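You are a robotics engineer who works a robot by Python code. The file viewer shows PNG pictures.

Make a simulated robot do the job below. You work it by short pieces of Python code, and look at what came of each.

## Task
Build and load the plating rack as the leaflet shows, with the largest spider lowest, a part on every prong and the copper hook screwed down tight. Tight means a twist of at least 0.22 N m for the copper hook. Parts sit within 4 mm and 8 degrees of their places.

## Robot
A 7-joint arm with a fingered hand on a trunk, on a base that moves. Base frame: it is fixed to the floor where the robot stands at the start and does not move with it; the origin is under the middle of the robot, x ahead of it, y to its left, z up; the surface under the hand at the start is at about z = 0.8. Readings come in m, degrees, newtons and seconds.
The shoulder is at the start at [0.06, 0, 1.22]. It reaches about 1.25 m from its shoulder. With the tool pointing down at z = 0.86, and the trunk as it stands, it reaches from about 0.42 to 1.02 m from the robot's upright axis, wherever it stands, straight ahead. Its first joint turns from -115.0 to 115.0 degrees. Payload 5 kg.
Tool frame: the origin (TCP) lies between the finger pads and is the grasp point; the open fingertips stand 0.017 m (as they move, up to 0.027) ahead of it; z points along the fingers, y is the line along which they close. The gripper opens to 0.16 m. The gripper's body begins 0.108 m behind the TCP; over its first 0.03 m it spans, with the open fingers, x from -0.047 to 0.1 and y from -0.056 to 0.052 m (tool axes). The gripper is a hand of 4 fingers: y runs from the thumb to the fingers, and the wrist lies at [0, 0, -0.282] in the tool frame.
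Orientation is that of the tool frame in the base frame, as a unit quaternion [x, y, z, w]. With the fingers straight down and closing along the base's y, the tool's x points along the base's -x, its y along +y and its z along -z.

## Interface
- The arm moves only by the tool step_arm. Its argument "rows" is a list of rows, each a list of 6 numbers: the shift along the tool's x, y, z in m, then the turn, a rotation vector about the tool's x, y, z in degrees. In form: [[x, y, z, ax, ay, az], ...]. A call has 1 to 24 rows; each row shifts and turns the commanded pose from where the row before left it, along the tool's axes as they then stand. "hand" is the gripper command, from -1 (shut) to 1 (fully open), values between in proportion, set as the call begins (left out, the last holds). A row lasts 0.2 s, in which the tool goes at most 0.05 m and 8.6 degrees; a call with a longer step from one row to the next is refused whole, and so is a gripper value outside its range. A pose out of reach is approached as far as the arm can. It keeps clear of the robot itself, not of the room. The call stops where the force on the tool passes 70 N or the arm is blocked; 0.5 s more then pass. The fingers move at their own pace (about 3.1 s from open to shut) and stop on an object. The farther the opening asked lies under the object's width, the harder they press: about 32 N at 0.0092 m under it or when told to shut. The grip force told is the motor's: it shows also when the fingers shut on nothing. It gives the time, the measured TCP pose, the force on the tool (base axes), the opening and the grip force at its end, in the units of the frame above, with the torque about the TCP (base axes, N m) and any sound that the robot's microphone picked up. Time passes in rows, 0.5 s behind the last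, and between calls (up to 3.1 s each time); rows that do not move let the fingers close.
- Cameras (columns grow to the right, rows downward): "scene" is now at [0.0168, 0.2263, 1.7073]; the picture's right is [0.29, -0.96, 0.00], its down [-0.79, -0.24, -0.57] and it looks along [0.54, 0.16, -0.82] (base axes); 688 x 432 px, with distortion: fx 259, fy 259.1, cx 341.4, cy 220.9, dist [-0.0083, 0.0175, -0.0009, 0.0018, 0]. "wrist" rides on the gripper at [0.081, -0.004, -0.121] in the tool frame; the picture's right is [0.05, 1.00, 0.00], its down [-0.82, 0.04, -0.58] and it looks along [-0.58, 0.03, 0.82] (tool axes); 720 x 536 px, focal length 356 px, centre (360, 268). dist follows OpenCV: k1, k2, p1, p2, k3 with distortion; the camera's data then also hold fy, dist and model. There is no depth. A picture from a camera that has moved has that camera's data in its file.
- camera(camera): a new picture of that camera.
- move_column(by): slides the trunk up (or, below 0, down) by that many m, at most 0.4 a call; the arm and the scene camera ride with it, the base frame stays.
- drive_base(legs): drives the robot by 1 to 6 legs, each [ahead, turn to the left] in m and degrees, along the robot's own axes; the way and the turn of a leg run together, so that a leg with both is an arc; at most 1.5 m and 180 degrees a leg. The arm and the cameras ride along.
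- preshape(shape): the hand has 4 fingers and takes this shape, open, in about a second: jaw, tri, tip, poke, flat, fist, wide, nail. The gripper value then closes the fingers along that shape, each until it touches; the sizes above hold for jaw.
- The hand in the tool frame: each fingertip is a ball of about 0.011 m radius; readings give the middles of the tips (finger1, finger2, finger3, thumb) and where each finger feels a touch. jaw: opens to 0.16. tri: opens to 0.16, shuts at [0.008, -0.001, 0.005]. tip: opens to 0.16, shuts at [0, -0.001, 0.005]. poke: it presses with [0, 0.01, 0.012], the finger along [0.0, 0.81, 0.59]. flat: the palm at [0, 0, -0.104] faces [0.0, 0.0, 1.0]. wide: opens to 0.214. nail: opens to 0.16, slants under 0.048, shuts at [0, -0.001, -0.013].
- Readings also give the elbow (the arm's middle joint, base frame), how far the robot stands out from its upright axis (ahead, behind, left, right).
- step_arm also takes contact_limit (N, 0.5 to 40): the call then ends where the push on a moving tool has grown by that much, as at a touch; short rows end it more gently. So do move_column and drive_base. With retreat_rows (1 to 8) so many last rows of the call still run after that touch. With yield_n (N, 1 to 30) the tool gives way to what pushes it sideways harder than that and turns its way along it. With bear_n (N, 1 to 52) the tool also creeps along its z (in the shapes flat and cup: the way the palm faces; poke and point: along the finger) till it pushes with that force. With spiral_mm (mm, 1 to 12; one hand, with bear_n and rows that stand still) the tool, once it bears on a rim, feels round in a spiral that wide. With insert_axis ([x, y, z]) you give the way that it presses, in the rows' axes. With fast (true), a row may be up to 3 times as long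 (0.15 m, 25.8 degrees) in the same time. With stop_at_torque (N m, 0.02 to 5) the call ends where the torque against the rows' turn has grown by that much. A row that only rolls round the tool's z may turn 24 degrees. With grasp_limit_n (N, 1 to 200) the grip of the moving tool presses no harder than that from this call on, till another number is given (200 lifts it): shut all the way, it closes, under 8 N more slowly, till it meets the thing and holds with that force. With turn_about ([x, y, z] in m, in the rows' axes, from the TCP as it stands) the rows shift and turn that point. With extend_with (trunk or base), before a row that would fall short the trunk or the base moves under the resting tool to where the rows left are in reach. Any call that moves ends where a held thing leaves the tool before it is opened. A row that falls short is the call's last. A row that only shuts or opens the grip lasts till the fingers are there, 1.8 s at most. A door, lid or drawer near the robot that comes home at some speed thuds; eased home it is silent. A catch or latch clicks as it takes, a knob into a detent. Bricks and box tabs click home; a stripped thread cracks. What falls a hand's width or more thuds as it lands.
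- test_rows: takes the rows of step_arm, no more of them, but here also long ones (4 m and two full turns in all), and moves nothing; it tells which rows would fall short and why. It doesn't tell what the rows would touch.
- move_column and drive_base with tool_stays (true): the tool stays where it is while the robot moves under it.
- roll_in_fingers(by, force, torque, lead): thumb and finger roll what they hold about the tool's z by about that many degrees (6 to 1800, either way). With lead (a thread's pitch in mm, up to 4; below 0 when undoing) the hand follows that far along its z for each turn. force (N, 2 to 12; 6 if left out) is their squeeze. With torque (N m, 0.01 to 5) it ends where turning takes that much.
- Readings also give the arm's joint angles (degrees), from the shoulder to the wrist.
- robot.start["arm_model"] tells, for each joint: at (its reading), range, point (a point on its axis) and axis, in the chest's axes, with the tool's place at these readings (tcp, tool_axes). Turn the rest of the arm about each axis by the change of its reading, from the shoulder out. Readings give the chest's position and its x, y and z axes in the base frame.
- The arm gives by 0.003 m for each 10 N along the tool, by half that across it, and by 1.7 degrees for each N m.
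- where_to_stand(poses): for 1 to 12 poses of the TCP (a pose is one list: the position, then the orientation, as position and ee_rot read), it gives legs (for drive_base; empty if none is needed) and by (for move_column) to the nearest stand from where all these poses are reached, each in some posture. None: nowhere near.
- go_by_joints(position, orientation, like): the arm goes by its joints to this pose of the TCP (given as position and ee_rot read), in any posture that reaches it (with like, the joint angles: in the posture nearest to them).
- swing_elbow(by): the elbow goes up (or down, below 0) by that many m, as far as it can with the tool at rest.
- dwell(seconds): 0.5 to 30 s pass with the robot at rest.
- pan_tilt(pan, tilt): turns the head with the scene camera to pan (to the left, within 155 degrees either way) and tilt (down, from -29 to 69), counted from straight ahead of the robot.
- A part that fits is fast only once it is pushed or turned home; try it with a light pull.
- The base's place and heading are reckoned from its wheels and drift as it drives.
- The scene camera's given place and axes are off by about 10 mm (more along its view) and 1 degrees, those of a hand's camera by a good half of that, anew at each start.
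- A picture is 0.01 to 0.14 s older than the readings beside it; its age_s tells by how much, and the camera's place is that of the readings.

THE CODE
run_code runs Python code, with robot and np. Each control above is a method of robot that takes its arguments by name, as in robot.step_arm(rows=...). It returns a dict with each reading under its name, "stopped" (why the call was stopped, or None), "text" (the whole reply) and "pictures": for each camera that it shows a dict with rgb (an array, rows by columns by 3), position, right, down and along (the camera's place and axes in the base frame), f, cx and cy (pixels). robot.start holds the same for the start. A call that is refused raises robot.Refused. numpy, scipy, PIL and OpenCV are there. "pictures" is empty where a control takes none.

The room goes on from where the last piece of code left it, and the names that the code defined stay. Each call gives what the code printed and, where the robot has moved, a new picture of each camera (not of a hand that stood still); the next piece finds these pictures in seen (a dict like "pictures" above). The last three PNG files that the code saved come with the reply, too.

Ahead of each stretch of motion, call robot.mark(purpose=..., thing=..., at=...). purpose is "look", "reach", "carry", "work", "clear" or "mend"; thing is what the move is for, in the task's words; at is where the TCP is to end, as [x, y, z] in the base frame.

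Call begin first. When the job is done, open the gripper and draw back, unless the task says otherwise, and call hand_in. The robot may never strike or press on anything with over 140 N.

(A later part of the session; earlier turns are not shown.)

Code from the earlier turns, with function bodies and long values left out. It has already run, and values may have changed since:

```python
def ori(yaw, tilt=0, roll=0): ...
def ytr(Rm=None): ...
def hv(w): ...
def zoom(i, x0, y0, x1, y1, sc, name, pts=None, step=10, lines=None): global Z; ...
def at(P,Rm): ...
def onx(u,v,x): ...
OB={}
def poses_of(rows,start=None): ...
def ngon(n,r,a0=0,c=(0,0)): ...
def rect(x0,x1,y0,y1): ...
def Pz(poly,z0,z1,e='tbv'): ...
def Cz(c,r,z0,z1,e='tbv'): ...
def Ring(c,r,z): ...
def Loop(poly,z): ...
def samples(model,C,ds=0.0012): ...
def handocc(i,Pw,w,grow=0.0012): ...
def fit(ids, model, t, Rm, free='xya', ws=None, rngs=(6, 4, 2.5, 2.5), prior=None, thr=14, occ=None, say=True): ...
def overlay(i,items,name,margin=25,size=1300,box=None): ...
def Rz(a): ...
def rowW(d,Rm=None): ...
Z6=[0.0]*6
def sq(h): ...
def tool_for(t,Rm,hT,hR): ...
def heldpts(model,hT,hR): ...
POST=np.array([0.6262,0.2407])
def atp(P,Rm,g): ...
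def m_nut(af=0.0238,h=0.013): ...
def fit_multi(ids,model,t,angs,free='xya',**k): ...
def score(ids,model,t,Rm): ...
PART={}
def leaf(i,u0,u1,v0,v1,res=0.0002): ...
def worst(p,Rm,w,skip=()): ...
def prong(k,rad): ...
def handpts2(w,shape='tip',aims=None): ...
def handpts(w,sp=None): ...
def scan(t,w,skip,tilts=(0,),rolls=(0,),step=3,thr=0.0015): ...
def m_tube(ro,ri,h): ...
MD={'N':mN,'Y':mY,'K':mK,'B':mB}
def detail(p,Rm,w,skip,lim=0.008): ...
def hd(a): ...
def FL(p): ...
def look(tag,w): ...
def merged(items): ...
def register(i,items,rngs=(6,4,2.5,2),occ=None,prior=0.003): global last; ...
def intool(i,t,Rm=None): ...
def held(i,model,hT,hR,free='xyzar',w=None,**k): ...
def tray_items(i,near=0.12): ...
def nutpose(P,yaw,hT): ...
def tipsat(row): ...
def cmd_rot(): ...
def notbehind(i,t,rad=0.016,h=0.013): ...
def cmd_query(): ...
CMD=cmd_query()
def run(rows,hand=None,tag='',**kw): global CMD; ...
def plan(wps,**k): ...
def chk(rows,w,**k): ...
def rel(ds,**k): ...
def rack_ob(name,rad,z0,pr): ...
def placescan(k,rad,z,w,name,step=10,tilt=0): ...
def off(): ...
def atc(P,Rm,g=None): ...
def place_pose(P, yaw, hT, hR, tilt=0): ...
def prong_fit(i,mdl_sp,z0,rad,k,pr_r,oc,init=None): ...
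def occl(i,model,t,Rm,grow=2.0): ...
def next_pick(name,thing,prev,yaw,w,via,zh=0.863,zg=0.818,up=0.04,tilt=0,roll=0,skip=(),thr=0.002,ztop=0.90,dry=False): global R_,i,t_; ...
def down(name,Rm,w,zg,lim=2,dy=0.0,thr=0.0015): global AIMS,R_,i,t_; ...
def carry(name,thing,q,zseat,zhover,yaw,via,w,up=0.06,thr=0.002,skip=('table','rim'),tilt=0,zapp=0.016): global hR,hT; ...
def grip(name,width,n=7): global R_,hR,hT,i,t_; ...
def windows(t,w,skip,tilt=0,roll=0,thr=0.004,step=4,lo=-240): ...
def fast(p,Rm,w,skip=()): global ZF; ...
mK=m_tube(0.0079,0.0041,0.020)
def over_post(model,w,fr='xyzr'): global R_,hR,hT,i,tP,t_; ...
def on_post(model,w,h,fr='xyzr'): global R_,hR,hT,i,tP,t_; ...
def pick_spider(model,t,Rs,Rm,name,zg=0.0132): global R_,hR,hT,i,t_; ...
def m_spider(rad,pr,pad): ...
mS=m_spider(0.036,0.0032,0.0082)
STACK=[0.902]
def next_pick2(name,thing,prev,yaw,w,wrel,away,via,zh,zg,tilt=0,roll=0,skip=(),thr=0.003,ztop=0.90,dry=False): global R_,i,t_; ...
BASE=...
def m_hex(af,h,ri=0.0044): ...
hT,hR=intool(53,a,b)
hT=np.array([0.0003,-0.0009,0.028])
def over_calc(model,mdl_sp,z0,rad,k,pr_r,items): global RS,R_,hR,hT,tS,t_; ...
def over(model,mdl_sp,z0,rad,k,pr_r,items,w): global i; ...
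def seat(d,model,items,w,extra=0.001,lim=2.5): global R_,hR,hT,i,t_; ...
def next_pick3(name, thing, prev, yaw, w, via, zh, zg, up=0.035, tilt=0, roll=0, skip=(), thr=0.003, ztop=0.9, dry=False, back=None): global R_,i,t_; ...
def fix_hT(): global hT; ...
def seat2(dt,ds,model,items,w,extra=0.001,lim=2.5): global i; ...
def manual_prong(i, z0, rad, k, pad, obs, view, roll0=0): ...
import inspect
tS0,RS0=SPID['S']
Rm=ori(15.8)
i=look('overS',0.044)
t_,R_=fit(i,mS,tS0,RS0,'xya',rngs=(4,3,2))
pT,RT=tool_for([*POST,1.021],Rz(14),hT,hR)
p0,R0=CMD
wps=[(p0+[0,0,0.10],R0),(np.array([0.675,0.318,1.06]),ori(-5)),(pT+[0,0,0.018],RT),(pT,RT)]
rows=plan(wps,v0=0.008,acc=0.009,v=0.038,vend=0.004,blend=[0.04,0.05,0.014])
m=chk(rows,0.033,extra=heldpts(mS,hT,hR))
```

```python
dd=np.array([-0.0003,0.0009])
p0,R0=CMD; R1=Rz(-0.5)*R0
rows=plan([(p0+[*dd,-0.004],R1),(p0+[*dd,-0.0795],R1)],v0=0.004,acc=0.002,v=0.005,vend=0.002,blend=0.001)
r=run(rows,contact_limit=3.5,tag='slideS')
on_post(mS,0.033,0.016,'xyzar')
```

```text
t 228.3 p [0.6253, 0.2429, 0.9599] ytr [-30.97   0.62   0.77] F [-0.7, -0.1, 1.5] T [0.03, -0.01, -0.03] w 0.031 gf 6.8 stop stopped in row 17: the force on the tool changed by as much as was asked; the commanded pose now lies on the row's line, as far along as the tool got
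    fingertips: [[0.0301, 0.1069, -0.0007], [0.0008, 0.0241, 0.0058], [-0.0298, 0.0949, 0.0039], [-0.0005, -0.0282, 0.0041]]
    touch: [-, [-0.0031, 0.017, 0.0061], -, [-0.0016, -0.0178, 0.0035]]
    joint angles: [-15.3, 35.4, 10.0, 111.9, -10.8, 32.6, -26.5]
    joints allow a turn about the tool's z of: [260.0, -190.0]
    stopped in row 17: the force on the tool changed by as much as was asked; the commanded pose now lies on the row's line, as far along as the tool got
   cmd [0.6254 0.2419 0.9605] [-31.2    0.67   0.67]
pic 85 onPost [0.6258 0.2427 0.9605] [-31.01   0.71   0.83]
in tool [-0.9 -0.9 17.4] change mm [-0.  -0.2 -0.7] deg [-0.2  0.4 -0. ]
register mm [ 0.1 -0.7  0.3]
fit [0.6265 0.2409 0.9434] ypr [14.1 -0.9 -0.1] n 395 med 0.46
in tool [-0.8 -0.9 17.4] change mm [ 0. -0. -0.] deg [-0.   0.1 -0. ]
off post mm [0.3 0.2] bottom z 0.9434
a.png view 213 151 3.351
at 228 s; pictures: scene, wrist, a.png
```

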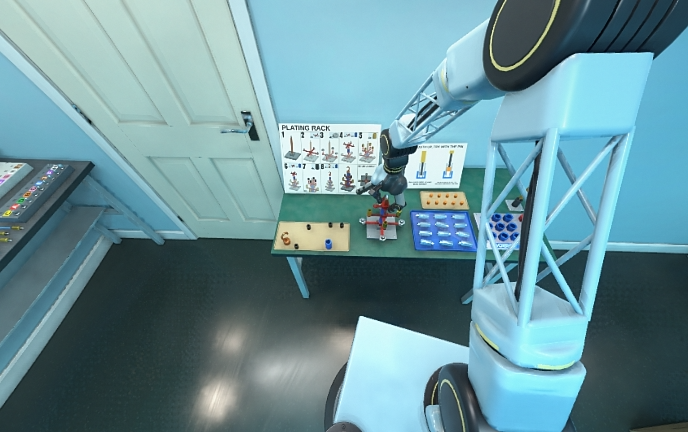

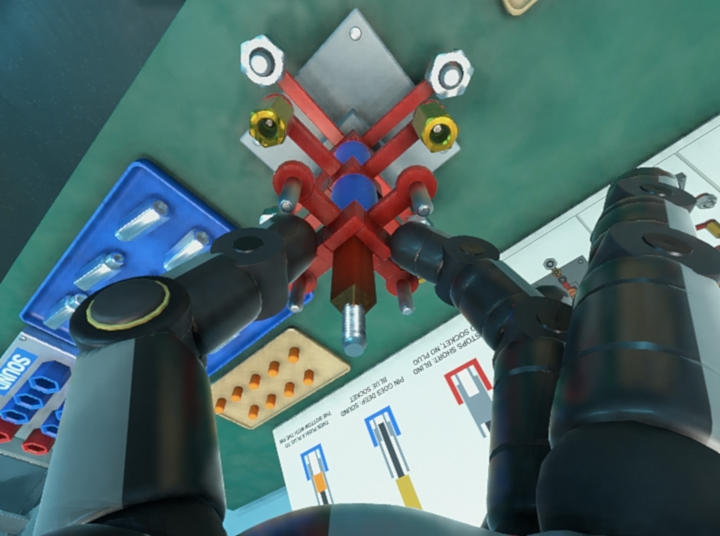

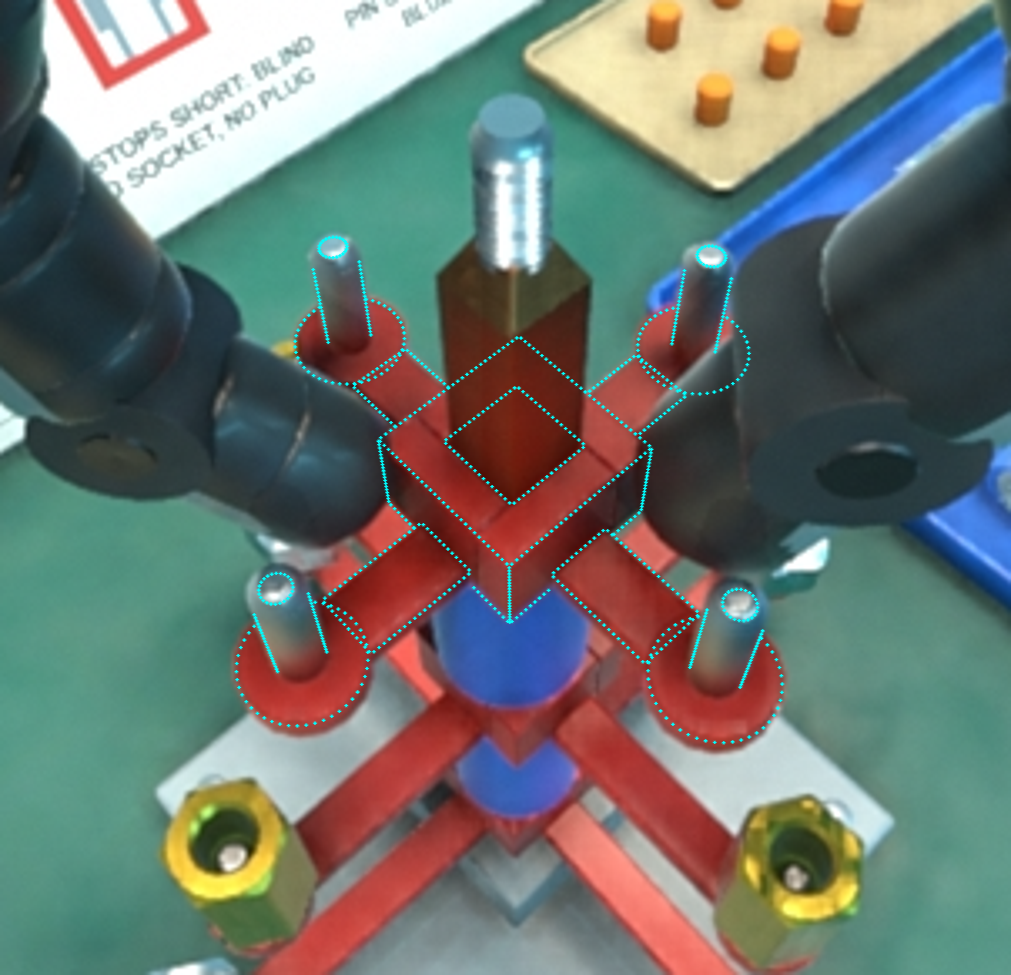

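```python
STACK[0]=0.958
rack_ob('spT',0.036,0.942,0.0032)
for k in ('K2','K1'):
    for y in (-40,-30,-20,-14,-8,0,8,14,24,90,96,104):
        print(k,y,detail(*at([*PART[k][0][:2],0.8215],ori(y)),0.023,(k,'table'),0.006))
sv=dict(OB); OB.pop('K2'); print('K1 w/o K2',windows([*PART['K1'][0][:2],0.8215],0.023,('K1','table'),thr=0.002))
OB.pop('K1')
for k in ('K3','K4'): print(k,windows([*PART[k][0][:2],0.8215],0.023,(k,'table'),thr=0.002))
OB.clear(); OB.update(sv)
```

```text
K2 -40 [('rim', np.float64(-0.3), 'f2')]
K2 -30 [('rim', np.float64(-0.3), 'f2')]
K2 -20 [('rim', np.float64(0.1), 'f2')]
K2 -14 [('rim', np.float64(0.5), 'spare'), ('K1', np.float64(5.1), 'th')]
K2 -8 [('rim', np.float64(2.1), 'f2'), ('K1', np.float64(3.1), 'th'), ('K3', np.float64(3.7), 'spare')]
K2 0 [('K3', np.float64(-7.0), 'spare'), ('K1', np.float64(0.9), 'th'), ('rim', np.float64(3.9), 'f2')]
K2 8 [('K3', np.float64(-8.9), 'spare'), ('K1', np.float64(-0.3), 'th')]
K2 14 [('K3', np.float64(-2.3), 'spare'), ('K1', np.float64(-0.5), 'th'), ('rim', np.float64(4.6), 'spare')]
K2 24 [('K1', np.float64(0.5), 'th'), ('rim', np.float64(0.8), 'spare')]
K2 90 [('B2', np.float64(-17.9), 'spare'), ('rim', np.float64(0.3), 'th')]
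K2 96 [('B2', np.float64(-8.0), 'spare'), ('rim', np.float64(0.6), 'th')]
K2 104 [('rim', np.float64(0.5), 'th'), ('B2', np.float64(3.7), 'spare')]
K1 -40 [('rim', np.float64(-0.3), 'f2')]
K1 -30 [('rim', np.float64(-0.3), 'f2')]
K1 -20 [('rim', np.float64(0.6), 'f2')]
K1 -14 [('rim', np.float64(0.5), 'spare'), ('K2', np.float64(4.4), 'f2')]
K1 -8 [('rim', np.float64(0.9), 'th'), ('K2', np.float64(1.6), 'f2')]
K1 0 [('K2', np.float64(-1.4), 'f2'), ('rim', np.float64(1.2), 'th'), ('K3', np.float64(5.1), 'spare')]
K1 8 [('K2', np.float64(-3.1), 'f2'), ('rim', np.float64(1.0), 'th'), ('K3', np.float64(4.1), 'spare')]
K1 14 [('K2', np.float64(-3.4), 'f2'), ('rim', np.float64(2.1), 'th')]
K1 24 [('K2', np.float64(-2.0), 'f2'), ('rim', np.float64(1.2), 'spare')]
K1 90 [('B2', np.float64(-17.4), 'spare'), ('rim', np.float64(0.3), 'th')]
K1 96 [('B2', np.float64(-18.4), 'spare'), ('rim', np.float64(0.2), 'th')]
K1 104 [('B2', np.float64(-7.4), 'spare'), ('rim', np.float64(0.4), 'th')]
K1 w/o K2 
K3 -180..-172 (best -176: 9 rim/spare); -160..-136 (best -148: 14 rim/f2); -124..-92 (best -120: 6 rim/f2); -60..-28 (best -32: 6 rim/f2); -16..8 (best -4: 14 rim/f2)
K4 -240..-240 (best -240: 3 hook/th); -100..-96 (best -96: 3 rim/th); -68..-64 (best -64: 4 rim/th); 76..116 (best 100: 4 rim/f2)
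at 228 s; pictures: none, as the robot has not moved
```

```python
next_pick2('K3','black bush','smallest spider',-4,0.023,0.044,[(0,0,0.035),(-0.04,0.026,0.04)],[(np.array([0.545,0.40,0.97]),ori(-12))],0.855,0.8205,skip=('blue2',),ztop=0.89)
```

```text
rows 5 end [0.5854 0.2679 1.0005] [-31.2    0.67   0.67] clear mm: [('spT', np.float64(7.5), 'th', 0), ('spTnear', np.float64(9.3), 'th', 0), ('spTleft', np.float64(11.2), 'f2', 0), ('spTright', np.float64(12.0), 'th', 0), ('post', np.float64(12.5), 'th', 0), ('spTfar', np.float64(13.4), 'f2', 0)]
rows 11 end [0.5383 0.5277 0.86  ] [-4. -0.  0.] clear mm: []
[]
t 230.8 p [0.5855, 0.268, 1.0006] ytr [-30.97   0.73   0.8 ] F [-0.2, 0.0, 0.0] T [0.01, -0.01, 0.02] w 0.0438 gf 0.0 stop None
    fingertips: [[0.0296, 0.1247, -0.0158], [0.0002, 0.0331, 0.0069], [-0.0295, 0.1247, -0.0147], [0.0002, -0.0356, 0.0039]]
    joint angles: [-18.1, 29.9, 11.0, 115.3, -10.0, 34.6, -23.2]
    joints allow a turn about the tool's z of: [260.0, -190.0]
   cmd [0.5854 0.2679 1.0005] [-31.2    0.67   0.67]
t 233.5 p [0.5378, 0.5298, 0.8591] ytr [-3.9   0.   -0.11] F [-0.8, -0.1, -0.5] T [-0.04, 0.02, 0.0] w 0.0216 gf 0.1 stop None
    fingertips: [[0.0296, 0.1247, -0.0158], [-0.0001, 0.0229, 0.0068], [-0.0296, 0.1212, -0.0125], [0.0, -0.0239, 0.0045]]
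    joint angles: [-37.8, 52.5, 14.3, 94.2, -19.5, 35.9, -23.4]
    joints allow a turn about the tool's z of: [250.0, -180.0]
   cmd [0.5383 0.5277 0.86  ] [-4. -0.  0.]
pic 86 overK3 [0.5376 0.5294 0.86  ] [-3.9   0.03 -0.07]
register mm [ 0.8 -1.4 -0.4]
fit [0.5383 0.5267 0.8055] ypr [0. 0. 0.] n 82 med 0.18
a.png view 326 281 9
at 234 s; pictures: scene, wrist, a.png
```

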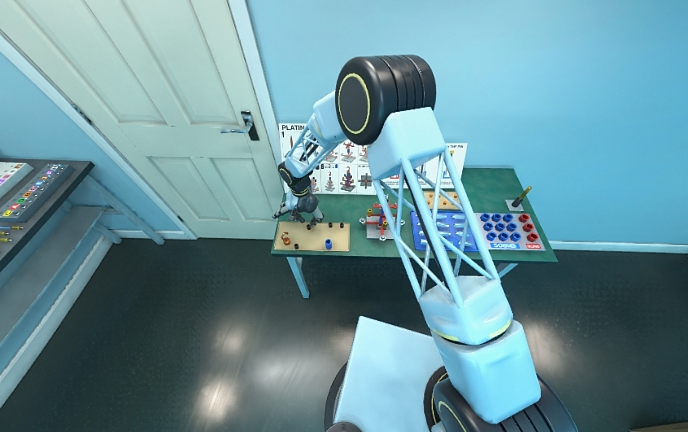

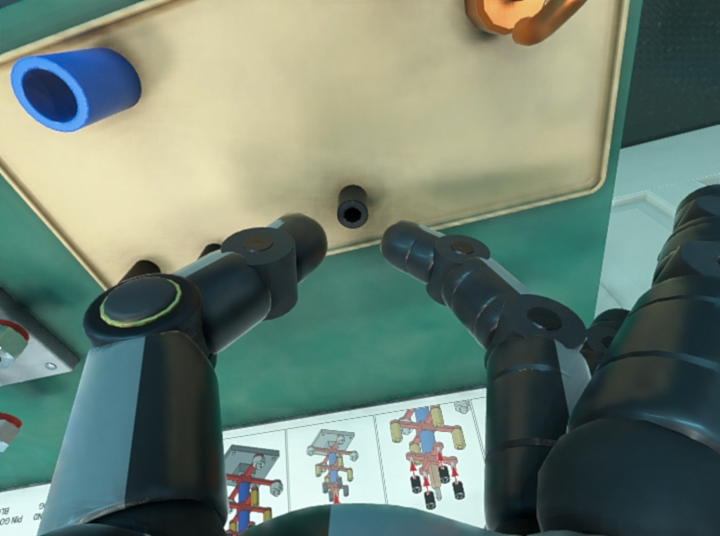

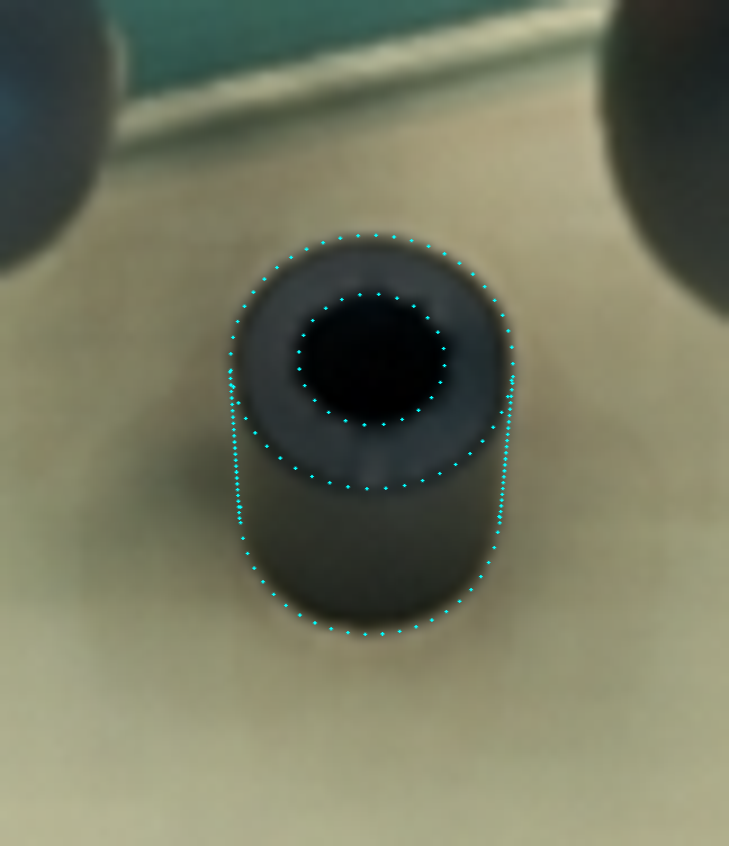

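```python
ok=down('K3',ori(-4),0.023,0.8205)
print(ok)
if ok: print(grip('K3',0.0158))
```

```text
rows 8 end [0.5383 0.5273 0.8259] [-4. -0.  0.] clear mm: [('rim', np.float64(13.5), 'f2', 7)]
t 235.4 p [0.5381, 0.5275, 0.8264] ytr [-4.01  0.   -0.11] F [0.7, 0.2, -0.2] T [-0.01, 0.0, -0.01] w 0.0216 gf 0.0 stop None
    fingertips: [[0.0296, 0.1247, -0.0158], [-0.0001, 0.0229, 0.0068], [-0.0296, 0.1212, -0.0125], [0.0, -0.0239, 0.0045]]
    joint angles: [-38.3, 55.3, 13.4, 93.6, -20.2, 33.6, -23.0]
    joints allow a turn about the tool's z of: [250.0, -180.0]
   cmd [0.5383 0.5273 0.8259] [-4. -0.  0.]
pic 87 downK3 [0.538 0.528 0.827] [-3.98  0.01 -0.16]
register mm [ 0.4 -1.5  0.8]
fit [0.5383 0.5267 0.8055] ypr [0. 0. 0.] n 77 med 0.18
grip point in tool [0.1 0.1 7.3]
a.png view 285 210 5.636
False
at 235 s; pictures: scene, wrist, a.png
```

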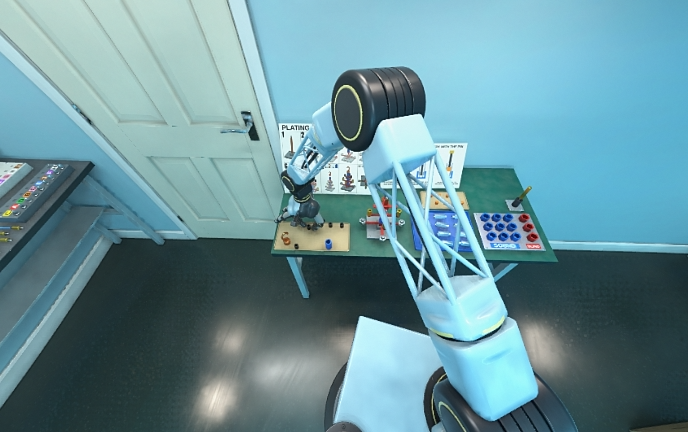

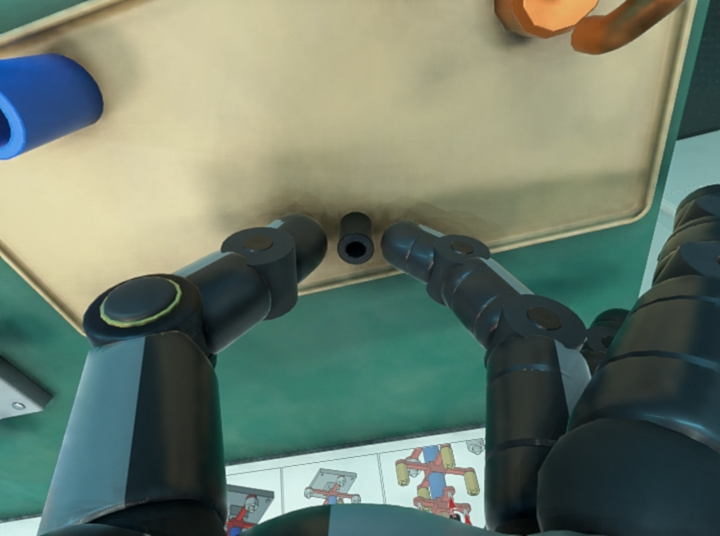

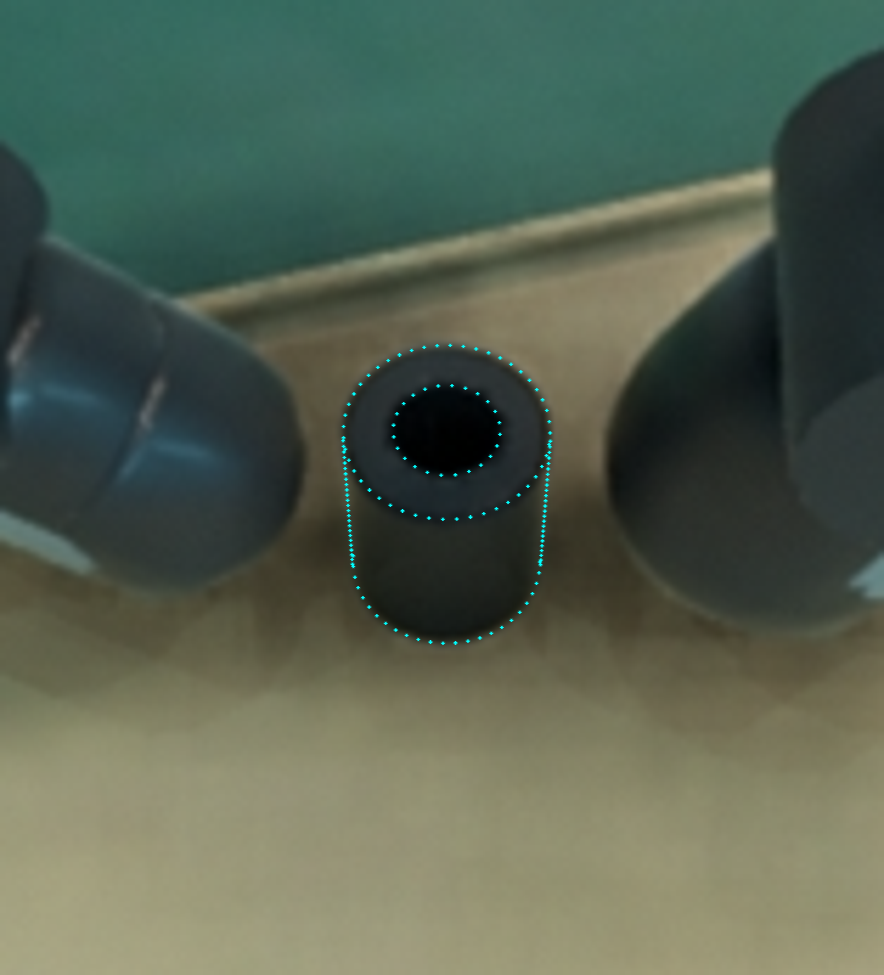

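```python
def grip2(name,width,dtool,n=7):
    global i,t_,R_,hT,hR
    o0=off().copy()
    r=run([[*map(float,dtool),0,0,0],Z6,Z6],hand=hv(max(0,width-0.009)),grasp_limit_n=n,tag='grip'+name)
    i=look('grip'+name,width); register(i,tray_items(i))
    t_,R_=fit(i,MD[name[0]],t_,R_,'xy',rngs=(5,3,2)); hT,hR=intool(i,t_,R_); print('in tool',np.round(hT*1e3,1))
    overlay(i,[(MD[name[0]],t_,R_)],'c.png',margin=60,size=800)
    return r['gripper_force']>2.5 and r['grip_width']>width-0.0045
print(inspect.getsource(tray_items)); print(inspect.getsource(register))
print(grip2('K3',0.0158,[0,0.0005,0.002]))
```

```text
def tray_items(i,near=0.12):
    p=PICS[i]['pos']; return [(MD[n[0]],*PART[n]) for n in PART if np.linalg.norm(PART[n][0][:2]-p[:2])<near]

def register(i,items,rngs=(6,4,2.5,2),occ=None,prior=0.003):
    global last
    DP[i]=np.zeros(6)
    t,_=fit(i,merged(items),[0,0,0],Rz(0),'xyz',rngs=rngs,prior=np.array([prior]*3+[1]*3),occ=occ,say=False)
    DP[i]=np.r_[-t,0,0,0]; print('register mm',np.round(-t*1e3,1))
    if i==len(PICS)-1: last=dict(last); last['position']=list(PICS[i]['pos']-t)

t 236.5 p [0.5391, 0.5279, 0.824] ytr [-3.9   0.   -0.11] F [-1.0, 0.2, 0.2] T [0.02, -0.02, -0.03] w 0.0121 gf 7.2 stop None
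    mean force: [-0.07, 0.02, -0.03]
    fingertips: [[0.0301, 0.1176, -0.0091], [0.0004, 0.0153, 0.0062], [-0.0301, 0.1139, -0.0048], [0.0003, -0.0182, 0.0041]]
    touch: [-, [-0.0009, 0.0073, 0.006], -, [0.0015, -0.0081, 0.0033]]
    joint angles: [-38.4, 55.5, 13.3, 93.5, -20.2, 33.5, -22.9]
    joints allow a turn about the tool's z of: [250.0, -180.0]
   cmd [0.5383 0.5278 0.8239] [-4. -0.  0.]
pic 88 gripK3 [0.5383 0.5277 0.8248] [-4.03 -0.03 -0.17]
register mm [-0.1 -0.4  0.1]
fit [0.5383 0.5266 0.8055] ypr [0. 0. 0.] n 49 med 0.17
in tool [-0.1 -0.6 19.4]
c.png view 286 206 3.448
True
at 236 s; pictures: scene, wrist, c.png
```

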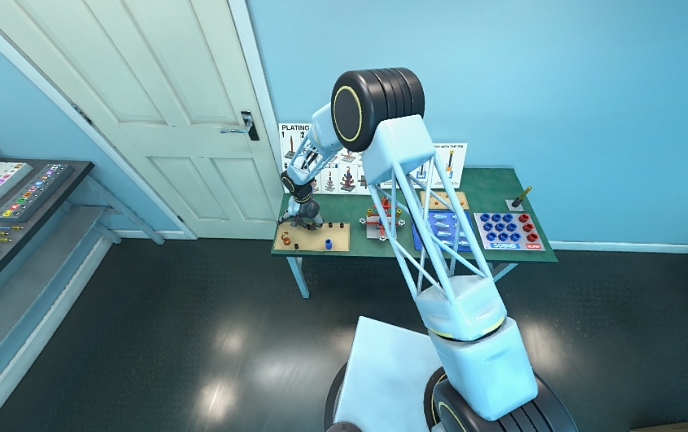

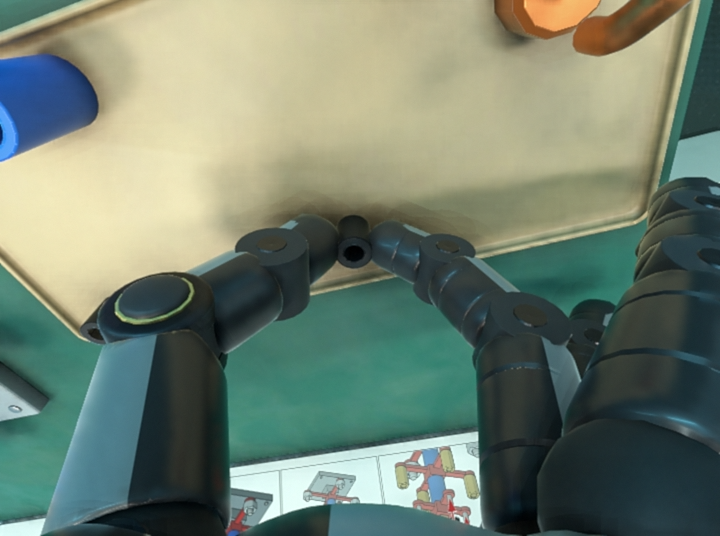

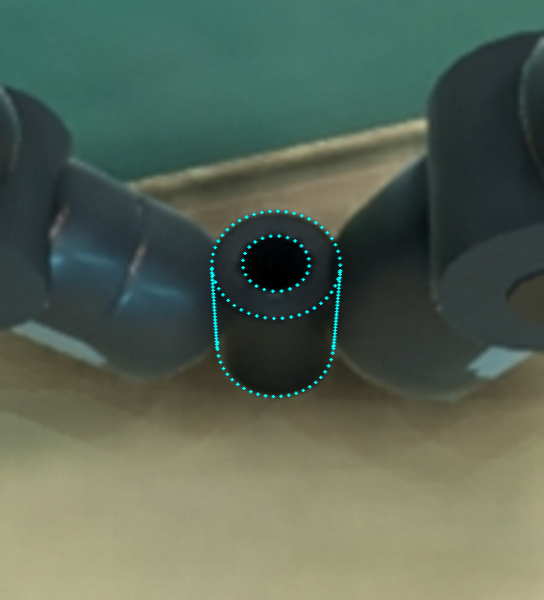

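```python
ok=carry('K3','black bush',prong(0,0.036),0.9465,0.976,14,[((0.65,0.33,1.015),10)],0.0158,up=0.06,thr=0.004)
if ok:
    dt,ds=over(mK,mS,0.9425,0.036,0,0.0032,BASE,0.0158)
```

```text
rows 15 end [0.6609 0.25   0.9954] [14. -0.  0.] clear mm: [('spTfar', np.float64(10.6), 'held', 14), ('post', np.float64(19.6), 'th', 13)]
at seat [('spTfar', np.float64(6.8), 'th'), ('spT', np.float64(7.7), 'f2')]
t 240.0 p [0.6605, 0.2504, 0.9962] ytr [13.78  0.13  0.1 ] F [-0.7, 0.0, -0.1] T [0.0, 0.0, 0.01] w 0.011 gf 7.4 stop None
    fingertips: [[0.0301, 0.0953, 0.0041], [0.0004, 0.0153, 0.0062], [-0.0301, 0.0951, 0.0043], [0.0003, -0.0182, 0.0041]]
    touch: [-, [-0.0009, 0.007, 0.0057], -, [0.0011, -0.0078, 0.0041]]
    joint angles: [-4.8, 37.1, 23.3, 105.2, -20.7, 41.9, -64.3]
    joints allow a turn about the tool's z of: [300.0, -140.0]
   cmd [0.6609 0.25   0.9954] [14. -0.  0.]
pic 89 over [0.6598 0.2504 0.9963] [13.84  0.13  0.13]
in tool [-0.1 -0.7 19.4] change mm [-0.1 -0.1 -0. ] deg [ 0.7 -0.5 -0. ]
register mm [ 0.6 -0.3  0.9]
fit [0.6607 0.2494 0.9777] ypr [17.8 -0.7 -0.8] n 54 med 0.15
in tool [-0.2 -0.7 19.4] change mm [-0. -0.  0.] deg [ 0.1 -0.1 -0. ]
fit [0.6258 0.2405 0.9429] ypr [14.  -0.5  0.1] n 320 med 0.41
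fit [0.6606 0.2492 0.9432] ypr [14.  -0.5  0.1] n 86 med 0.42
local shift mm [-0.1  0.   0. ]
top mm [ -0.3  -0.3 -10. ] seat mm [ -0.1  -0.2 -30.5] cmd off [ 0.6 -0.1 -1.7]
a.png view 331 251 5.323
at 240 s; pictures: scene, wrist, a.png
```

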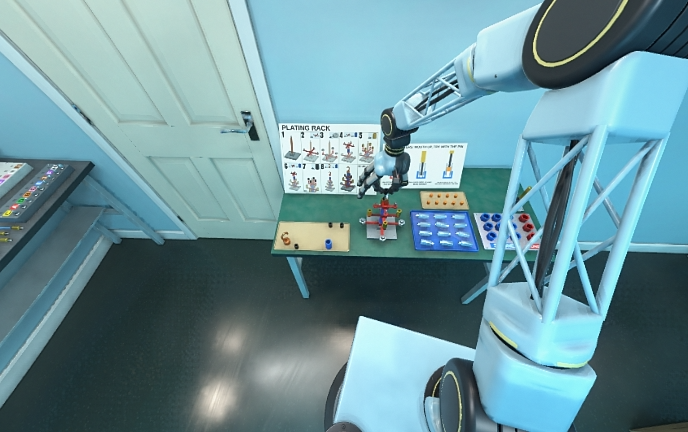

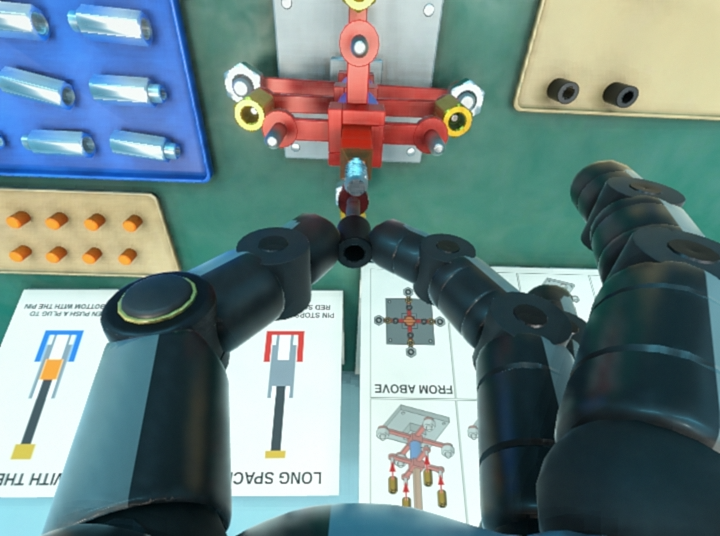

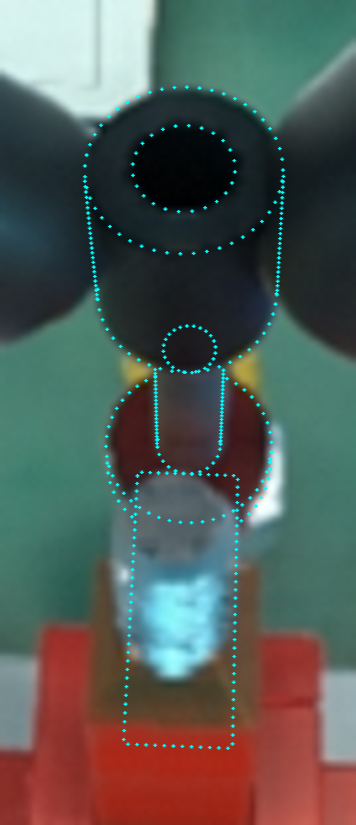

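```python
r=seat2(dt,ds,mK,BASE,0.0158,extra=0.0005)
```

```text
t 241.9 p [0.6606, 0.2498, 0.9653] ytr [13.78  0.13  0.1 ] F [0.8, -0.8, 1.9] T [-0.01, -0.03, -0.01] w 0.011 gf 7.2 stop None
    fingertips: [[0.0301, 0.0953, 0.0041], [0.0004, 0.0153, 0.0062], [-0.0301, 0.0951, 0.0043], [0.0003, -0.0182, 0.0041]]
    touch: [-, [-0.0018, 0.0075, 0.0052], -, [0.0012, -0.0085, 0.0037]]
    joint angles: [-5.8, 39.6, 22.0, 105.5, -22.1, 39.0, -63.2]
    joints allow a turn about the tool's z of: [300.0, -140.0]
   cmd [0.6607 0.2497 0.9644] [14. -0.  0.]
pic 90 seat [0.6596 0.2504 0.9654] [13.76  0.06  0.1 ]
at 242 s; pictures: scene, wrist, b.png
```

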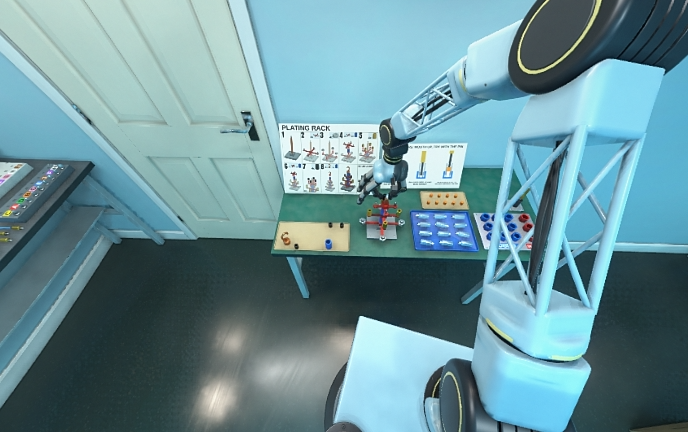

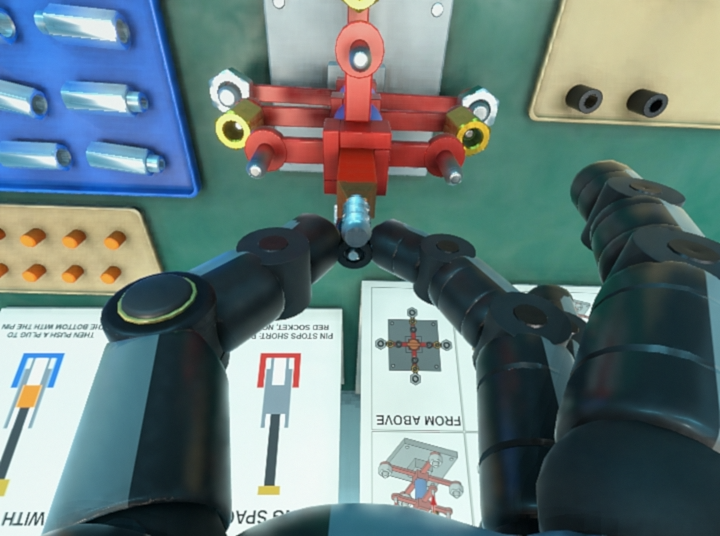

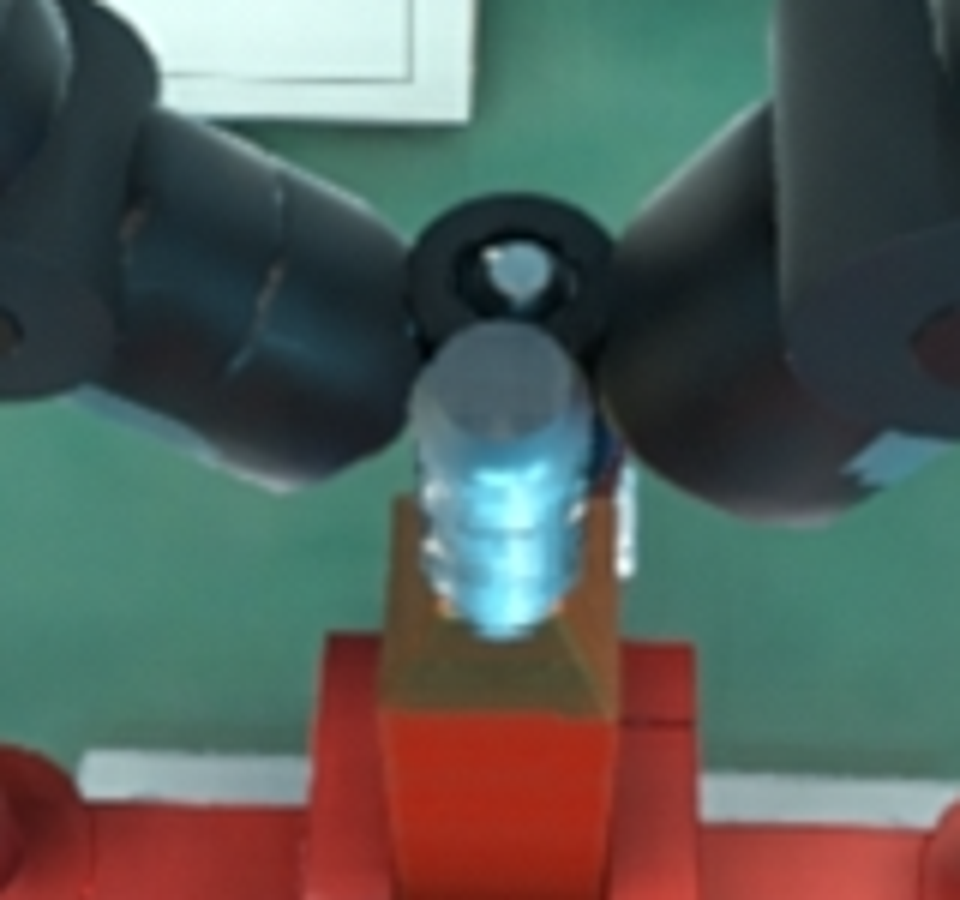

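```python
OB['bk_far']=[(*prong(0,0.036),0.008,0.946,0.9665)]
for y in (-10,-8,-6,-4,-2): print(y,detail(*at([*PART['K2'][0][:2],0.8212],ori(y)),0.022,('K2','table'),0.006))
next_pick3('K2','black bush','black bush',-6,0.022,[(np.array([0.645,0.335,0.995]),ori(6))],0.855,0.8212,skip=('bk_far','spTfar'),ztop=0.895)
```

```text
-10 [('rim', np.float64(1.0), 'spare'), ('K1', np.float64(3.9), 'th')]
-8 [('rim', np.float64(1.9), 'f2'), ('K1', np.float64(3.3), 'th')]
-6 [('rim', np.float64(2.4), 'f2'), ('K1', np.float64(2.7), 'th')]
-4 [('K1', np.float64(2.2), 'th'), ('rim', np.float64(2.9), 'f2')]
-2 [('K1', np.float64(1.7), 'th'), ('rim', np.float64(3.4), 'f2')]
rows 12 end [0.573  0.4446 0.86  ] [-6. -0.  0.] clear mm: [('spT', np.float64(7.9), 'f2', 0), ('post', np.float64(15.0), 'th', 3), ('K1', np.float64(17.5), 'th', 11)]
[('rim', np.float64(2.4), 'f2'), ('K1', np.float64(2.7), 'th')]
t 243.5 p [0.6602, 0.2498, 0.9649] ytr [13.78  0.13  0.1 ] F [0.0, -0.2, 0.2] T [-0.01, 0.0, 0.04] w 0.0208 gf 0.0 stop None
    mean force: [0.44, -0.06, 0.69]
    fingertips: [[0.03, 0.117, -0.0084], [0.0002, 0.021, 0.0056], [-0.0302, 0.1184, -0.0093], [0.0007, -0.0241, 0.0045]]
    joint angles: [-5.8, 39.6, 22.0, 105.6, -22.1, 38.9, -63.2]
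    joints allow a turn about the tool's z of: [300.0, -140.0]
   cmd [0.6607 0.2497 0.9644] [14. -0.  0.]
pic 91 released [0.6593 0.2503 0.965 ] [13.77  0.06  0.11]
t 246.5 p [0.5732, 0.4444, 0.8599] ytr [-6.07 -0.11 -0.01] F [0.4, 0.3, 0.7] T [0.02, -0.02, 0.01] w 0.0208 gf 0.0 stop None
    fingertips: [[0.0301, 0.123, -0.0141], [0.0002, 0.021, 0.0056], [-0.0303, 0.1219, -0.0115], [0.0007, -0.0241, 0.0045]]
    joint angles: [-30.7, 49.9, 13.7, 100.1, -19.8, 32.3, -27.3]
    joints allow a turn about the tool's z of: [260.0, -180.0]
   cmd [0.573  0.4446 0.86  ] [-6. -0.  0.]
pic 92 overK2 [0.5726 0.4452 0.8615] [-6.05 -0.01 -0.08]
register mm [ 0.5 -0.9  0.4]
fit [0.5729 0.4437 0.8055] ypr [0. 0. 0.] n 89 med 0.15
a.png view 324 261 6.627
cmd off [-0.   0.4 -1.9]
at 246 s; pictures: scene, wrist, c.png, a.png
```

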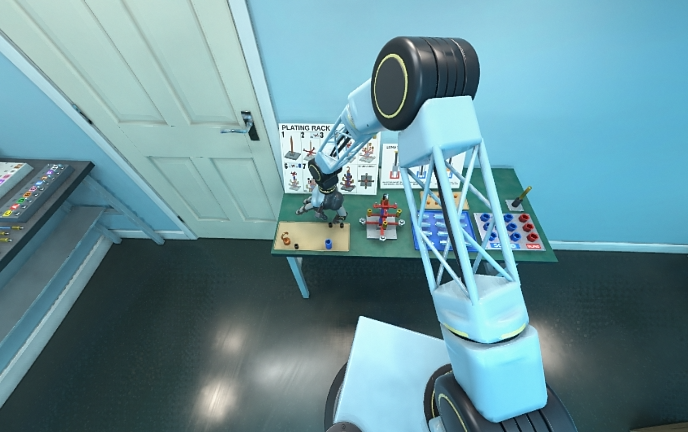

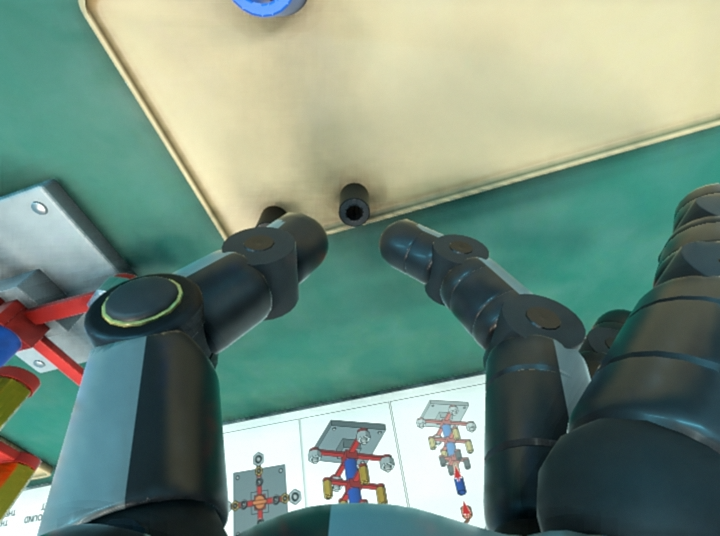

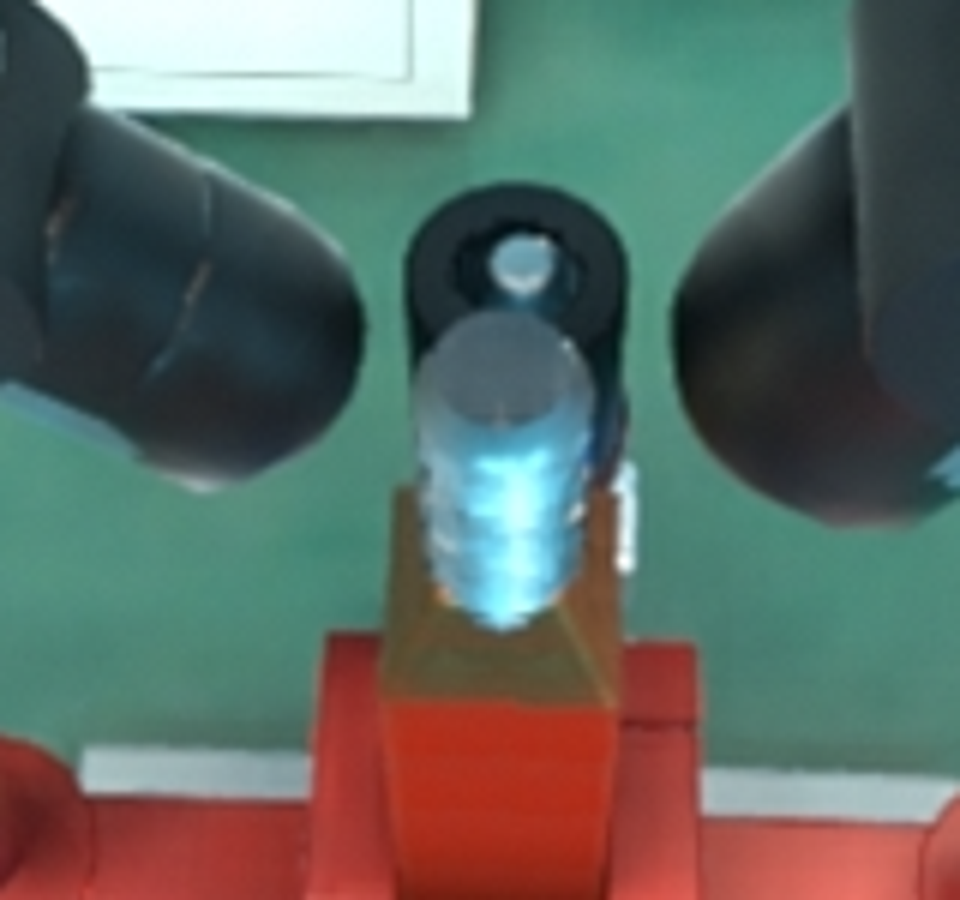

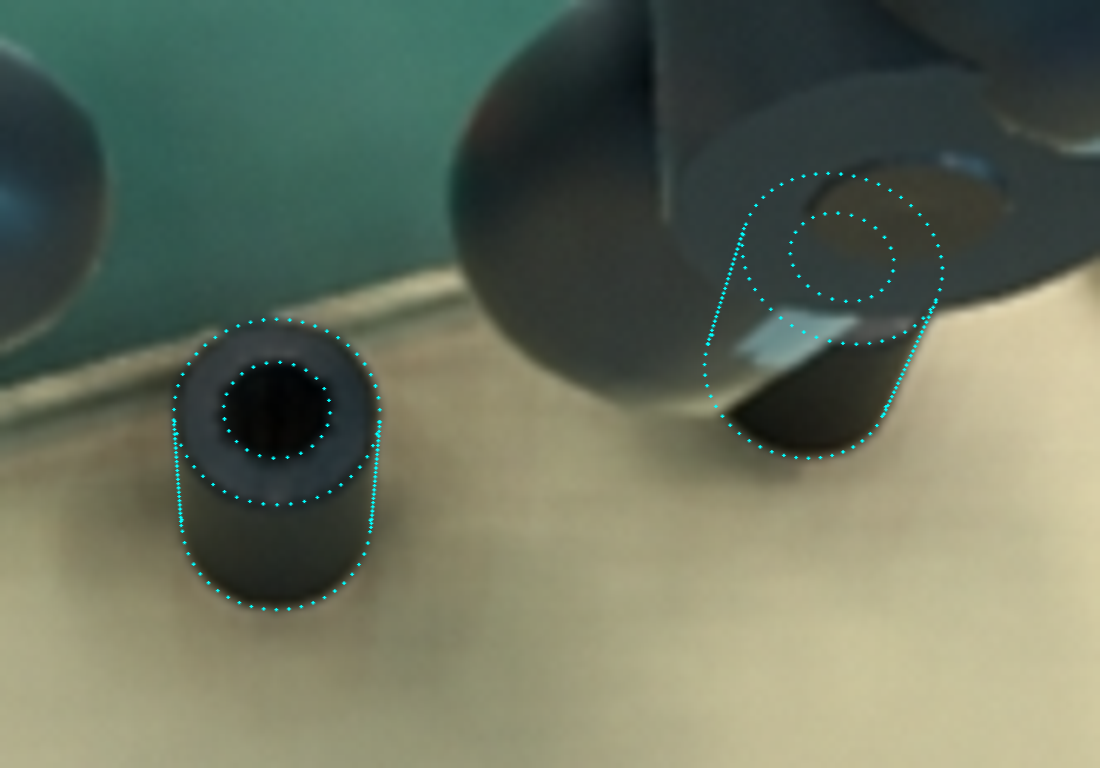

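```python
ok=down('K2',ori(-6),0.022,0.8210,dy=0.0003,thr=0.0003)
print(ok)
if ok: print(grip('K2',0.0158))
```

```text
rows 8 end [0.573  0.4454 0.8241] [-6. -0.  0.] clear mm: [('rim', np.float64(0.8), 'f2', 7), ('K1', np.float64(2.6), 'th', 7)]
t 248.5 p [0.5726, 0.4459, 0.825] ytr [-6.07 -0.11 -0.01] F [-0.1, -0.4, 0.0] T [0.02, 0.0, -0.01] w 0.0208 gf 0.0 stop None
    fingertips: [[0.0301, 0.123, -0.0141], [0.0002, 0.021, 0.0056], [-0.0303, 0.1223, -0.0133], [0.0007, -0.0241, 0.0045]]
    touch: [-, [-0.0065, 0.0217, 0.017], -, -]
    joint angles: [-31.6, 53.1, 12.7, 99.1, -20.5, 30.0, -26.7]
    joints allow a turn about the tool's z of: [260.0, -180.0]
   cmd [0.573  0.4454 0.8241] [-6. -0.  0.]
pic 93 downK2 [0.5729 0.4463 0.8245] [-6.15 -0.03 -0.03]
register mm [ 0.4 -0.3  1.8]
fit [0.5729 0.4436 0.8055] ypr [0. 0. 0.] n 73 med 0.22
grip point in tool [ 0.2 -2.3  5.3]
a.png view 290 209 5.636
True
t 249.8 p [0.5727, 0.4459, 0.8249] ytr [-6.07 -0.11 -0.01] F [-0.6, -1.2, 0.7] T [-0.01, 0.02, 0.01] w 0.0138 gf 6.5 stop None
    mean force: [0.08, 0.02, 0.03]
    fingertips: [[0.0306, 0.1102, -0.0039], [-0.0001, 0.0165, 0.006], [-0.0297, 0.1093, -0.0022], [0.0, -0.0178, 0.0041]]
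    touch: [-, [-0.0006, 0.0077, 0.0057], -, [-0.0012, -0.0089, 0.0045]]
    joint angles: [-31.6, 53.2, 12.7, 99.1, -20.5, 30.0, -26.7]
    joints allow a turn about the tool's z of: [260.0, -180.0]
   cmd [0.573  0.4454 0.8241] [-6. -0.  0.]
pic 94 gripK2 [0.573  0.4463 0.8244] [-6.15 -0.02 -0.03]
fit [0.5737 0.4454 0.8055] ypr [0. 0. 0.] n 52 med 0.2
in tool [-0.4 -0.5 20.7]
c.png view 286 207 3.448
True
at 250 s; pictures: scene, wrist, a.png, c.png
```

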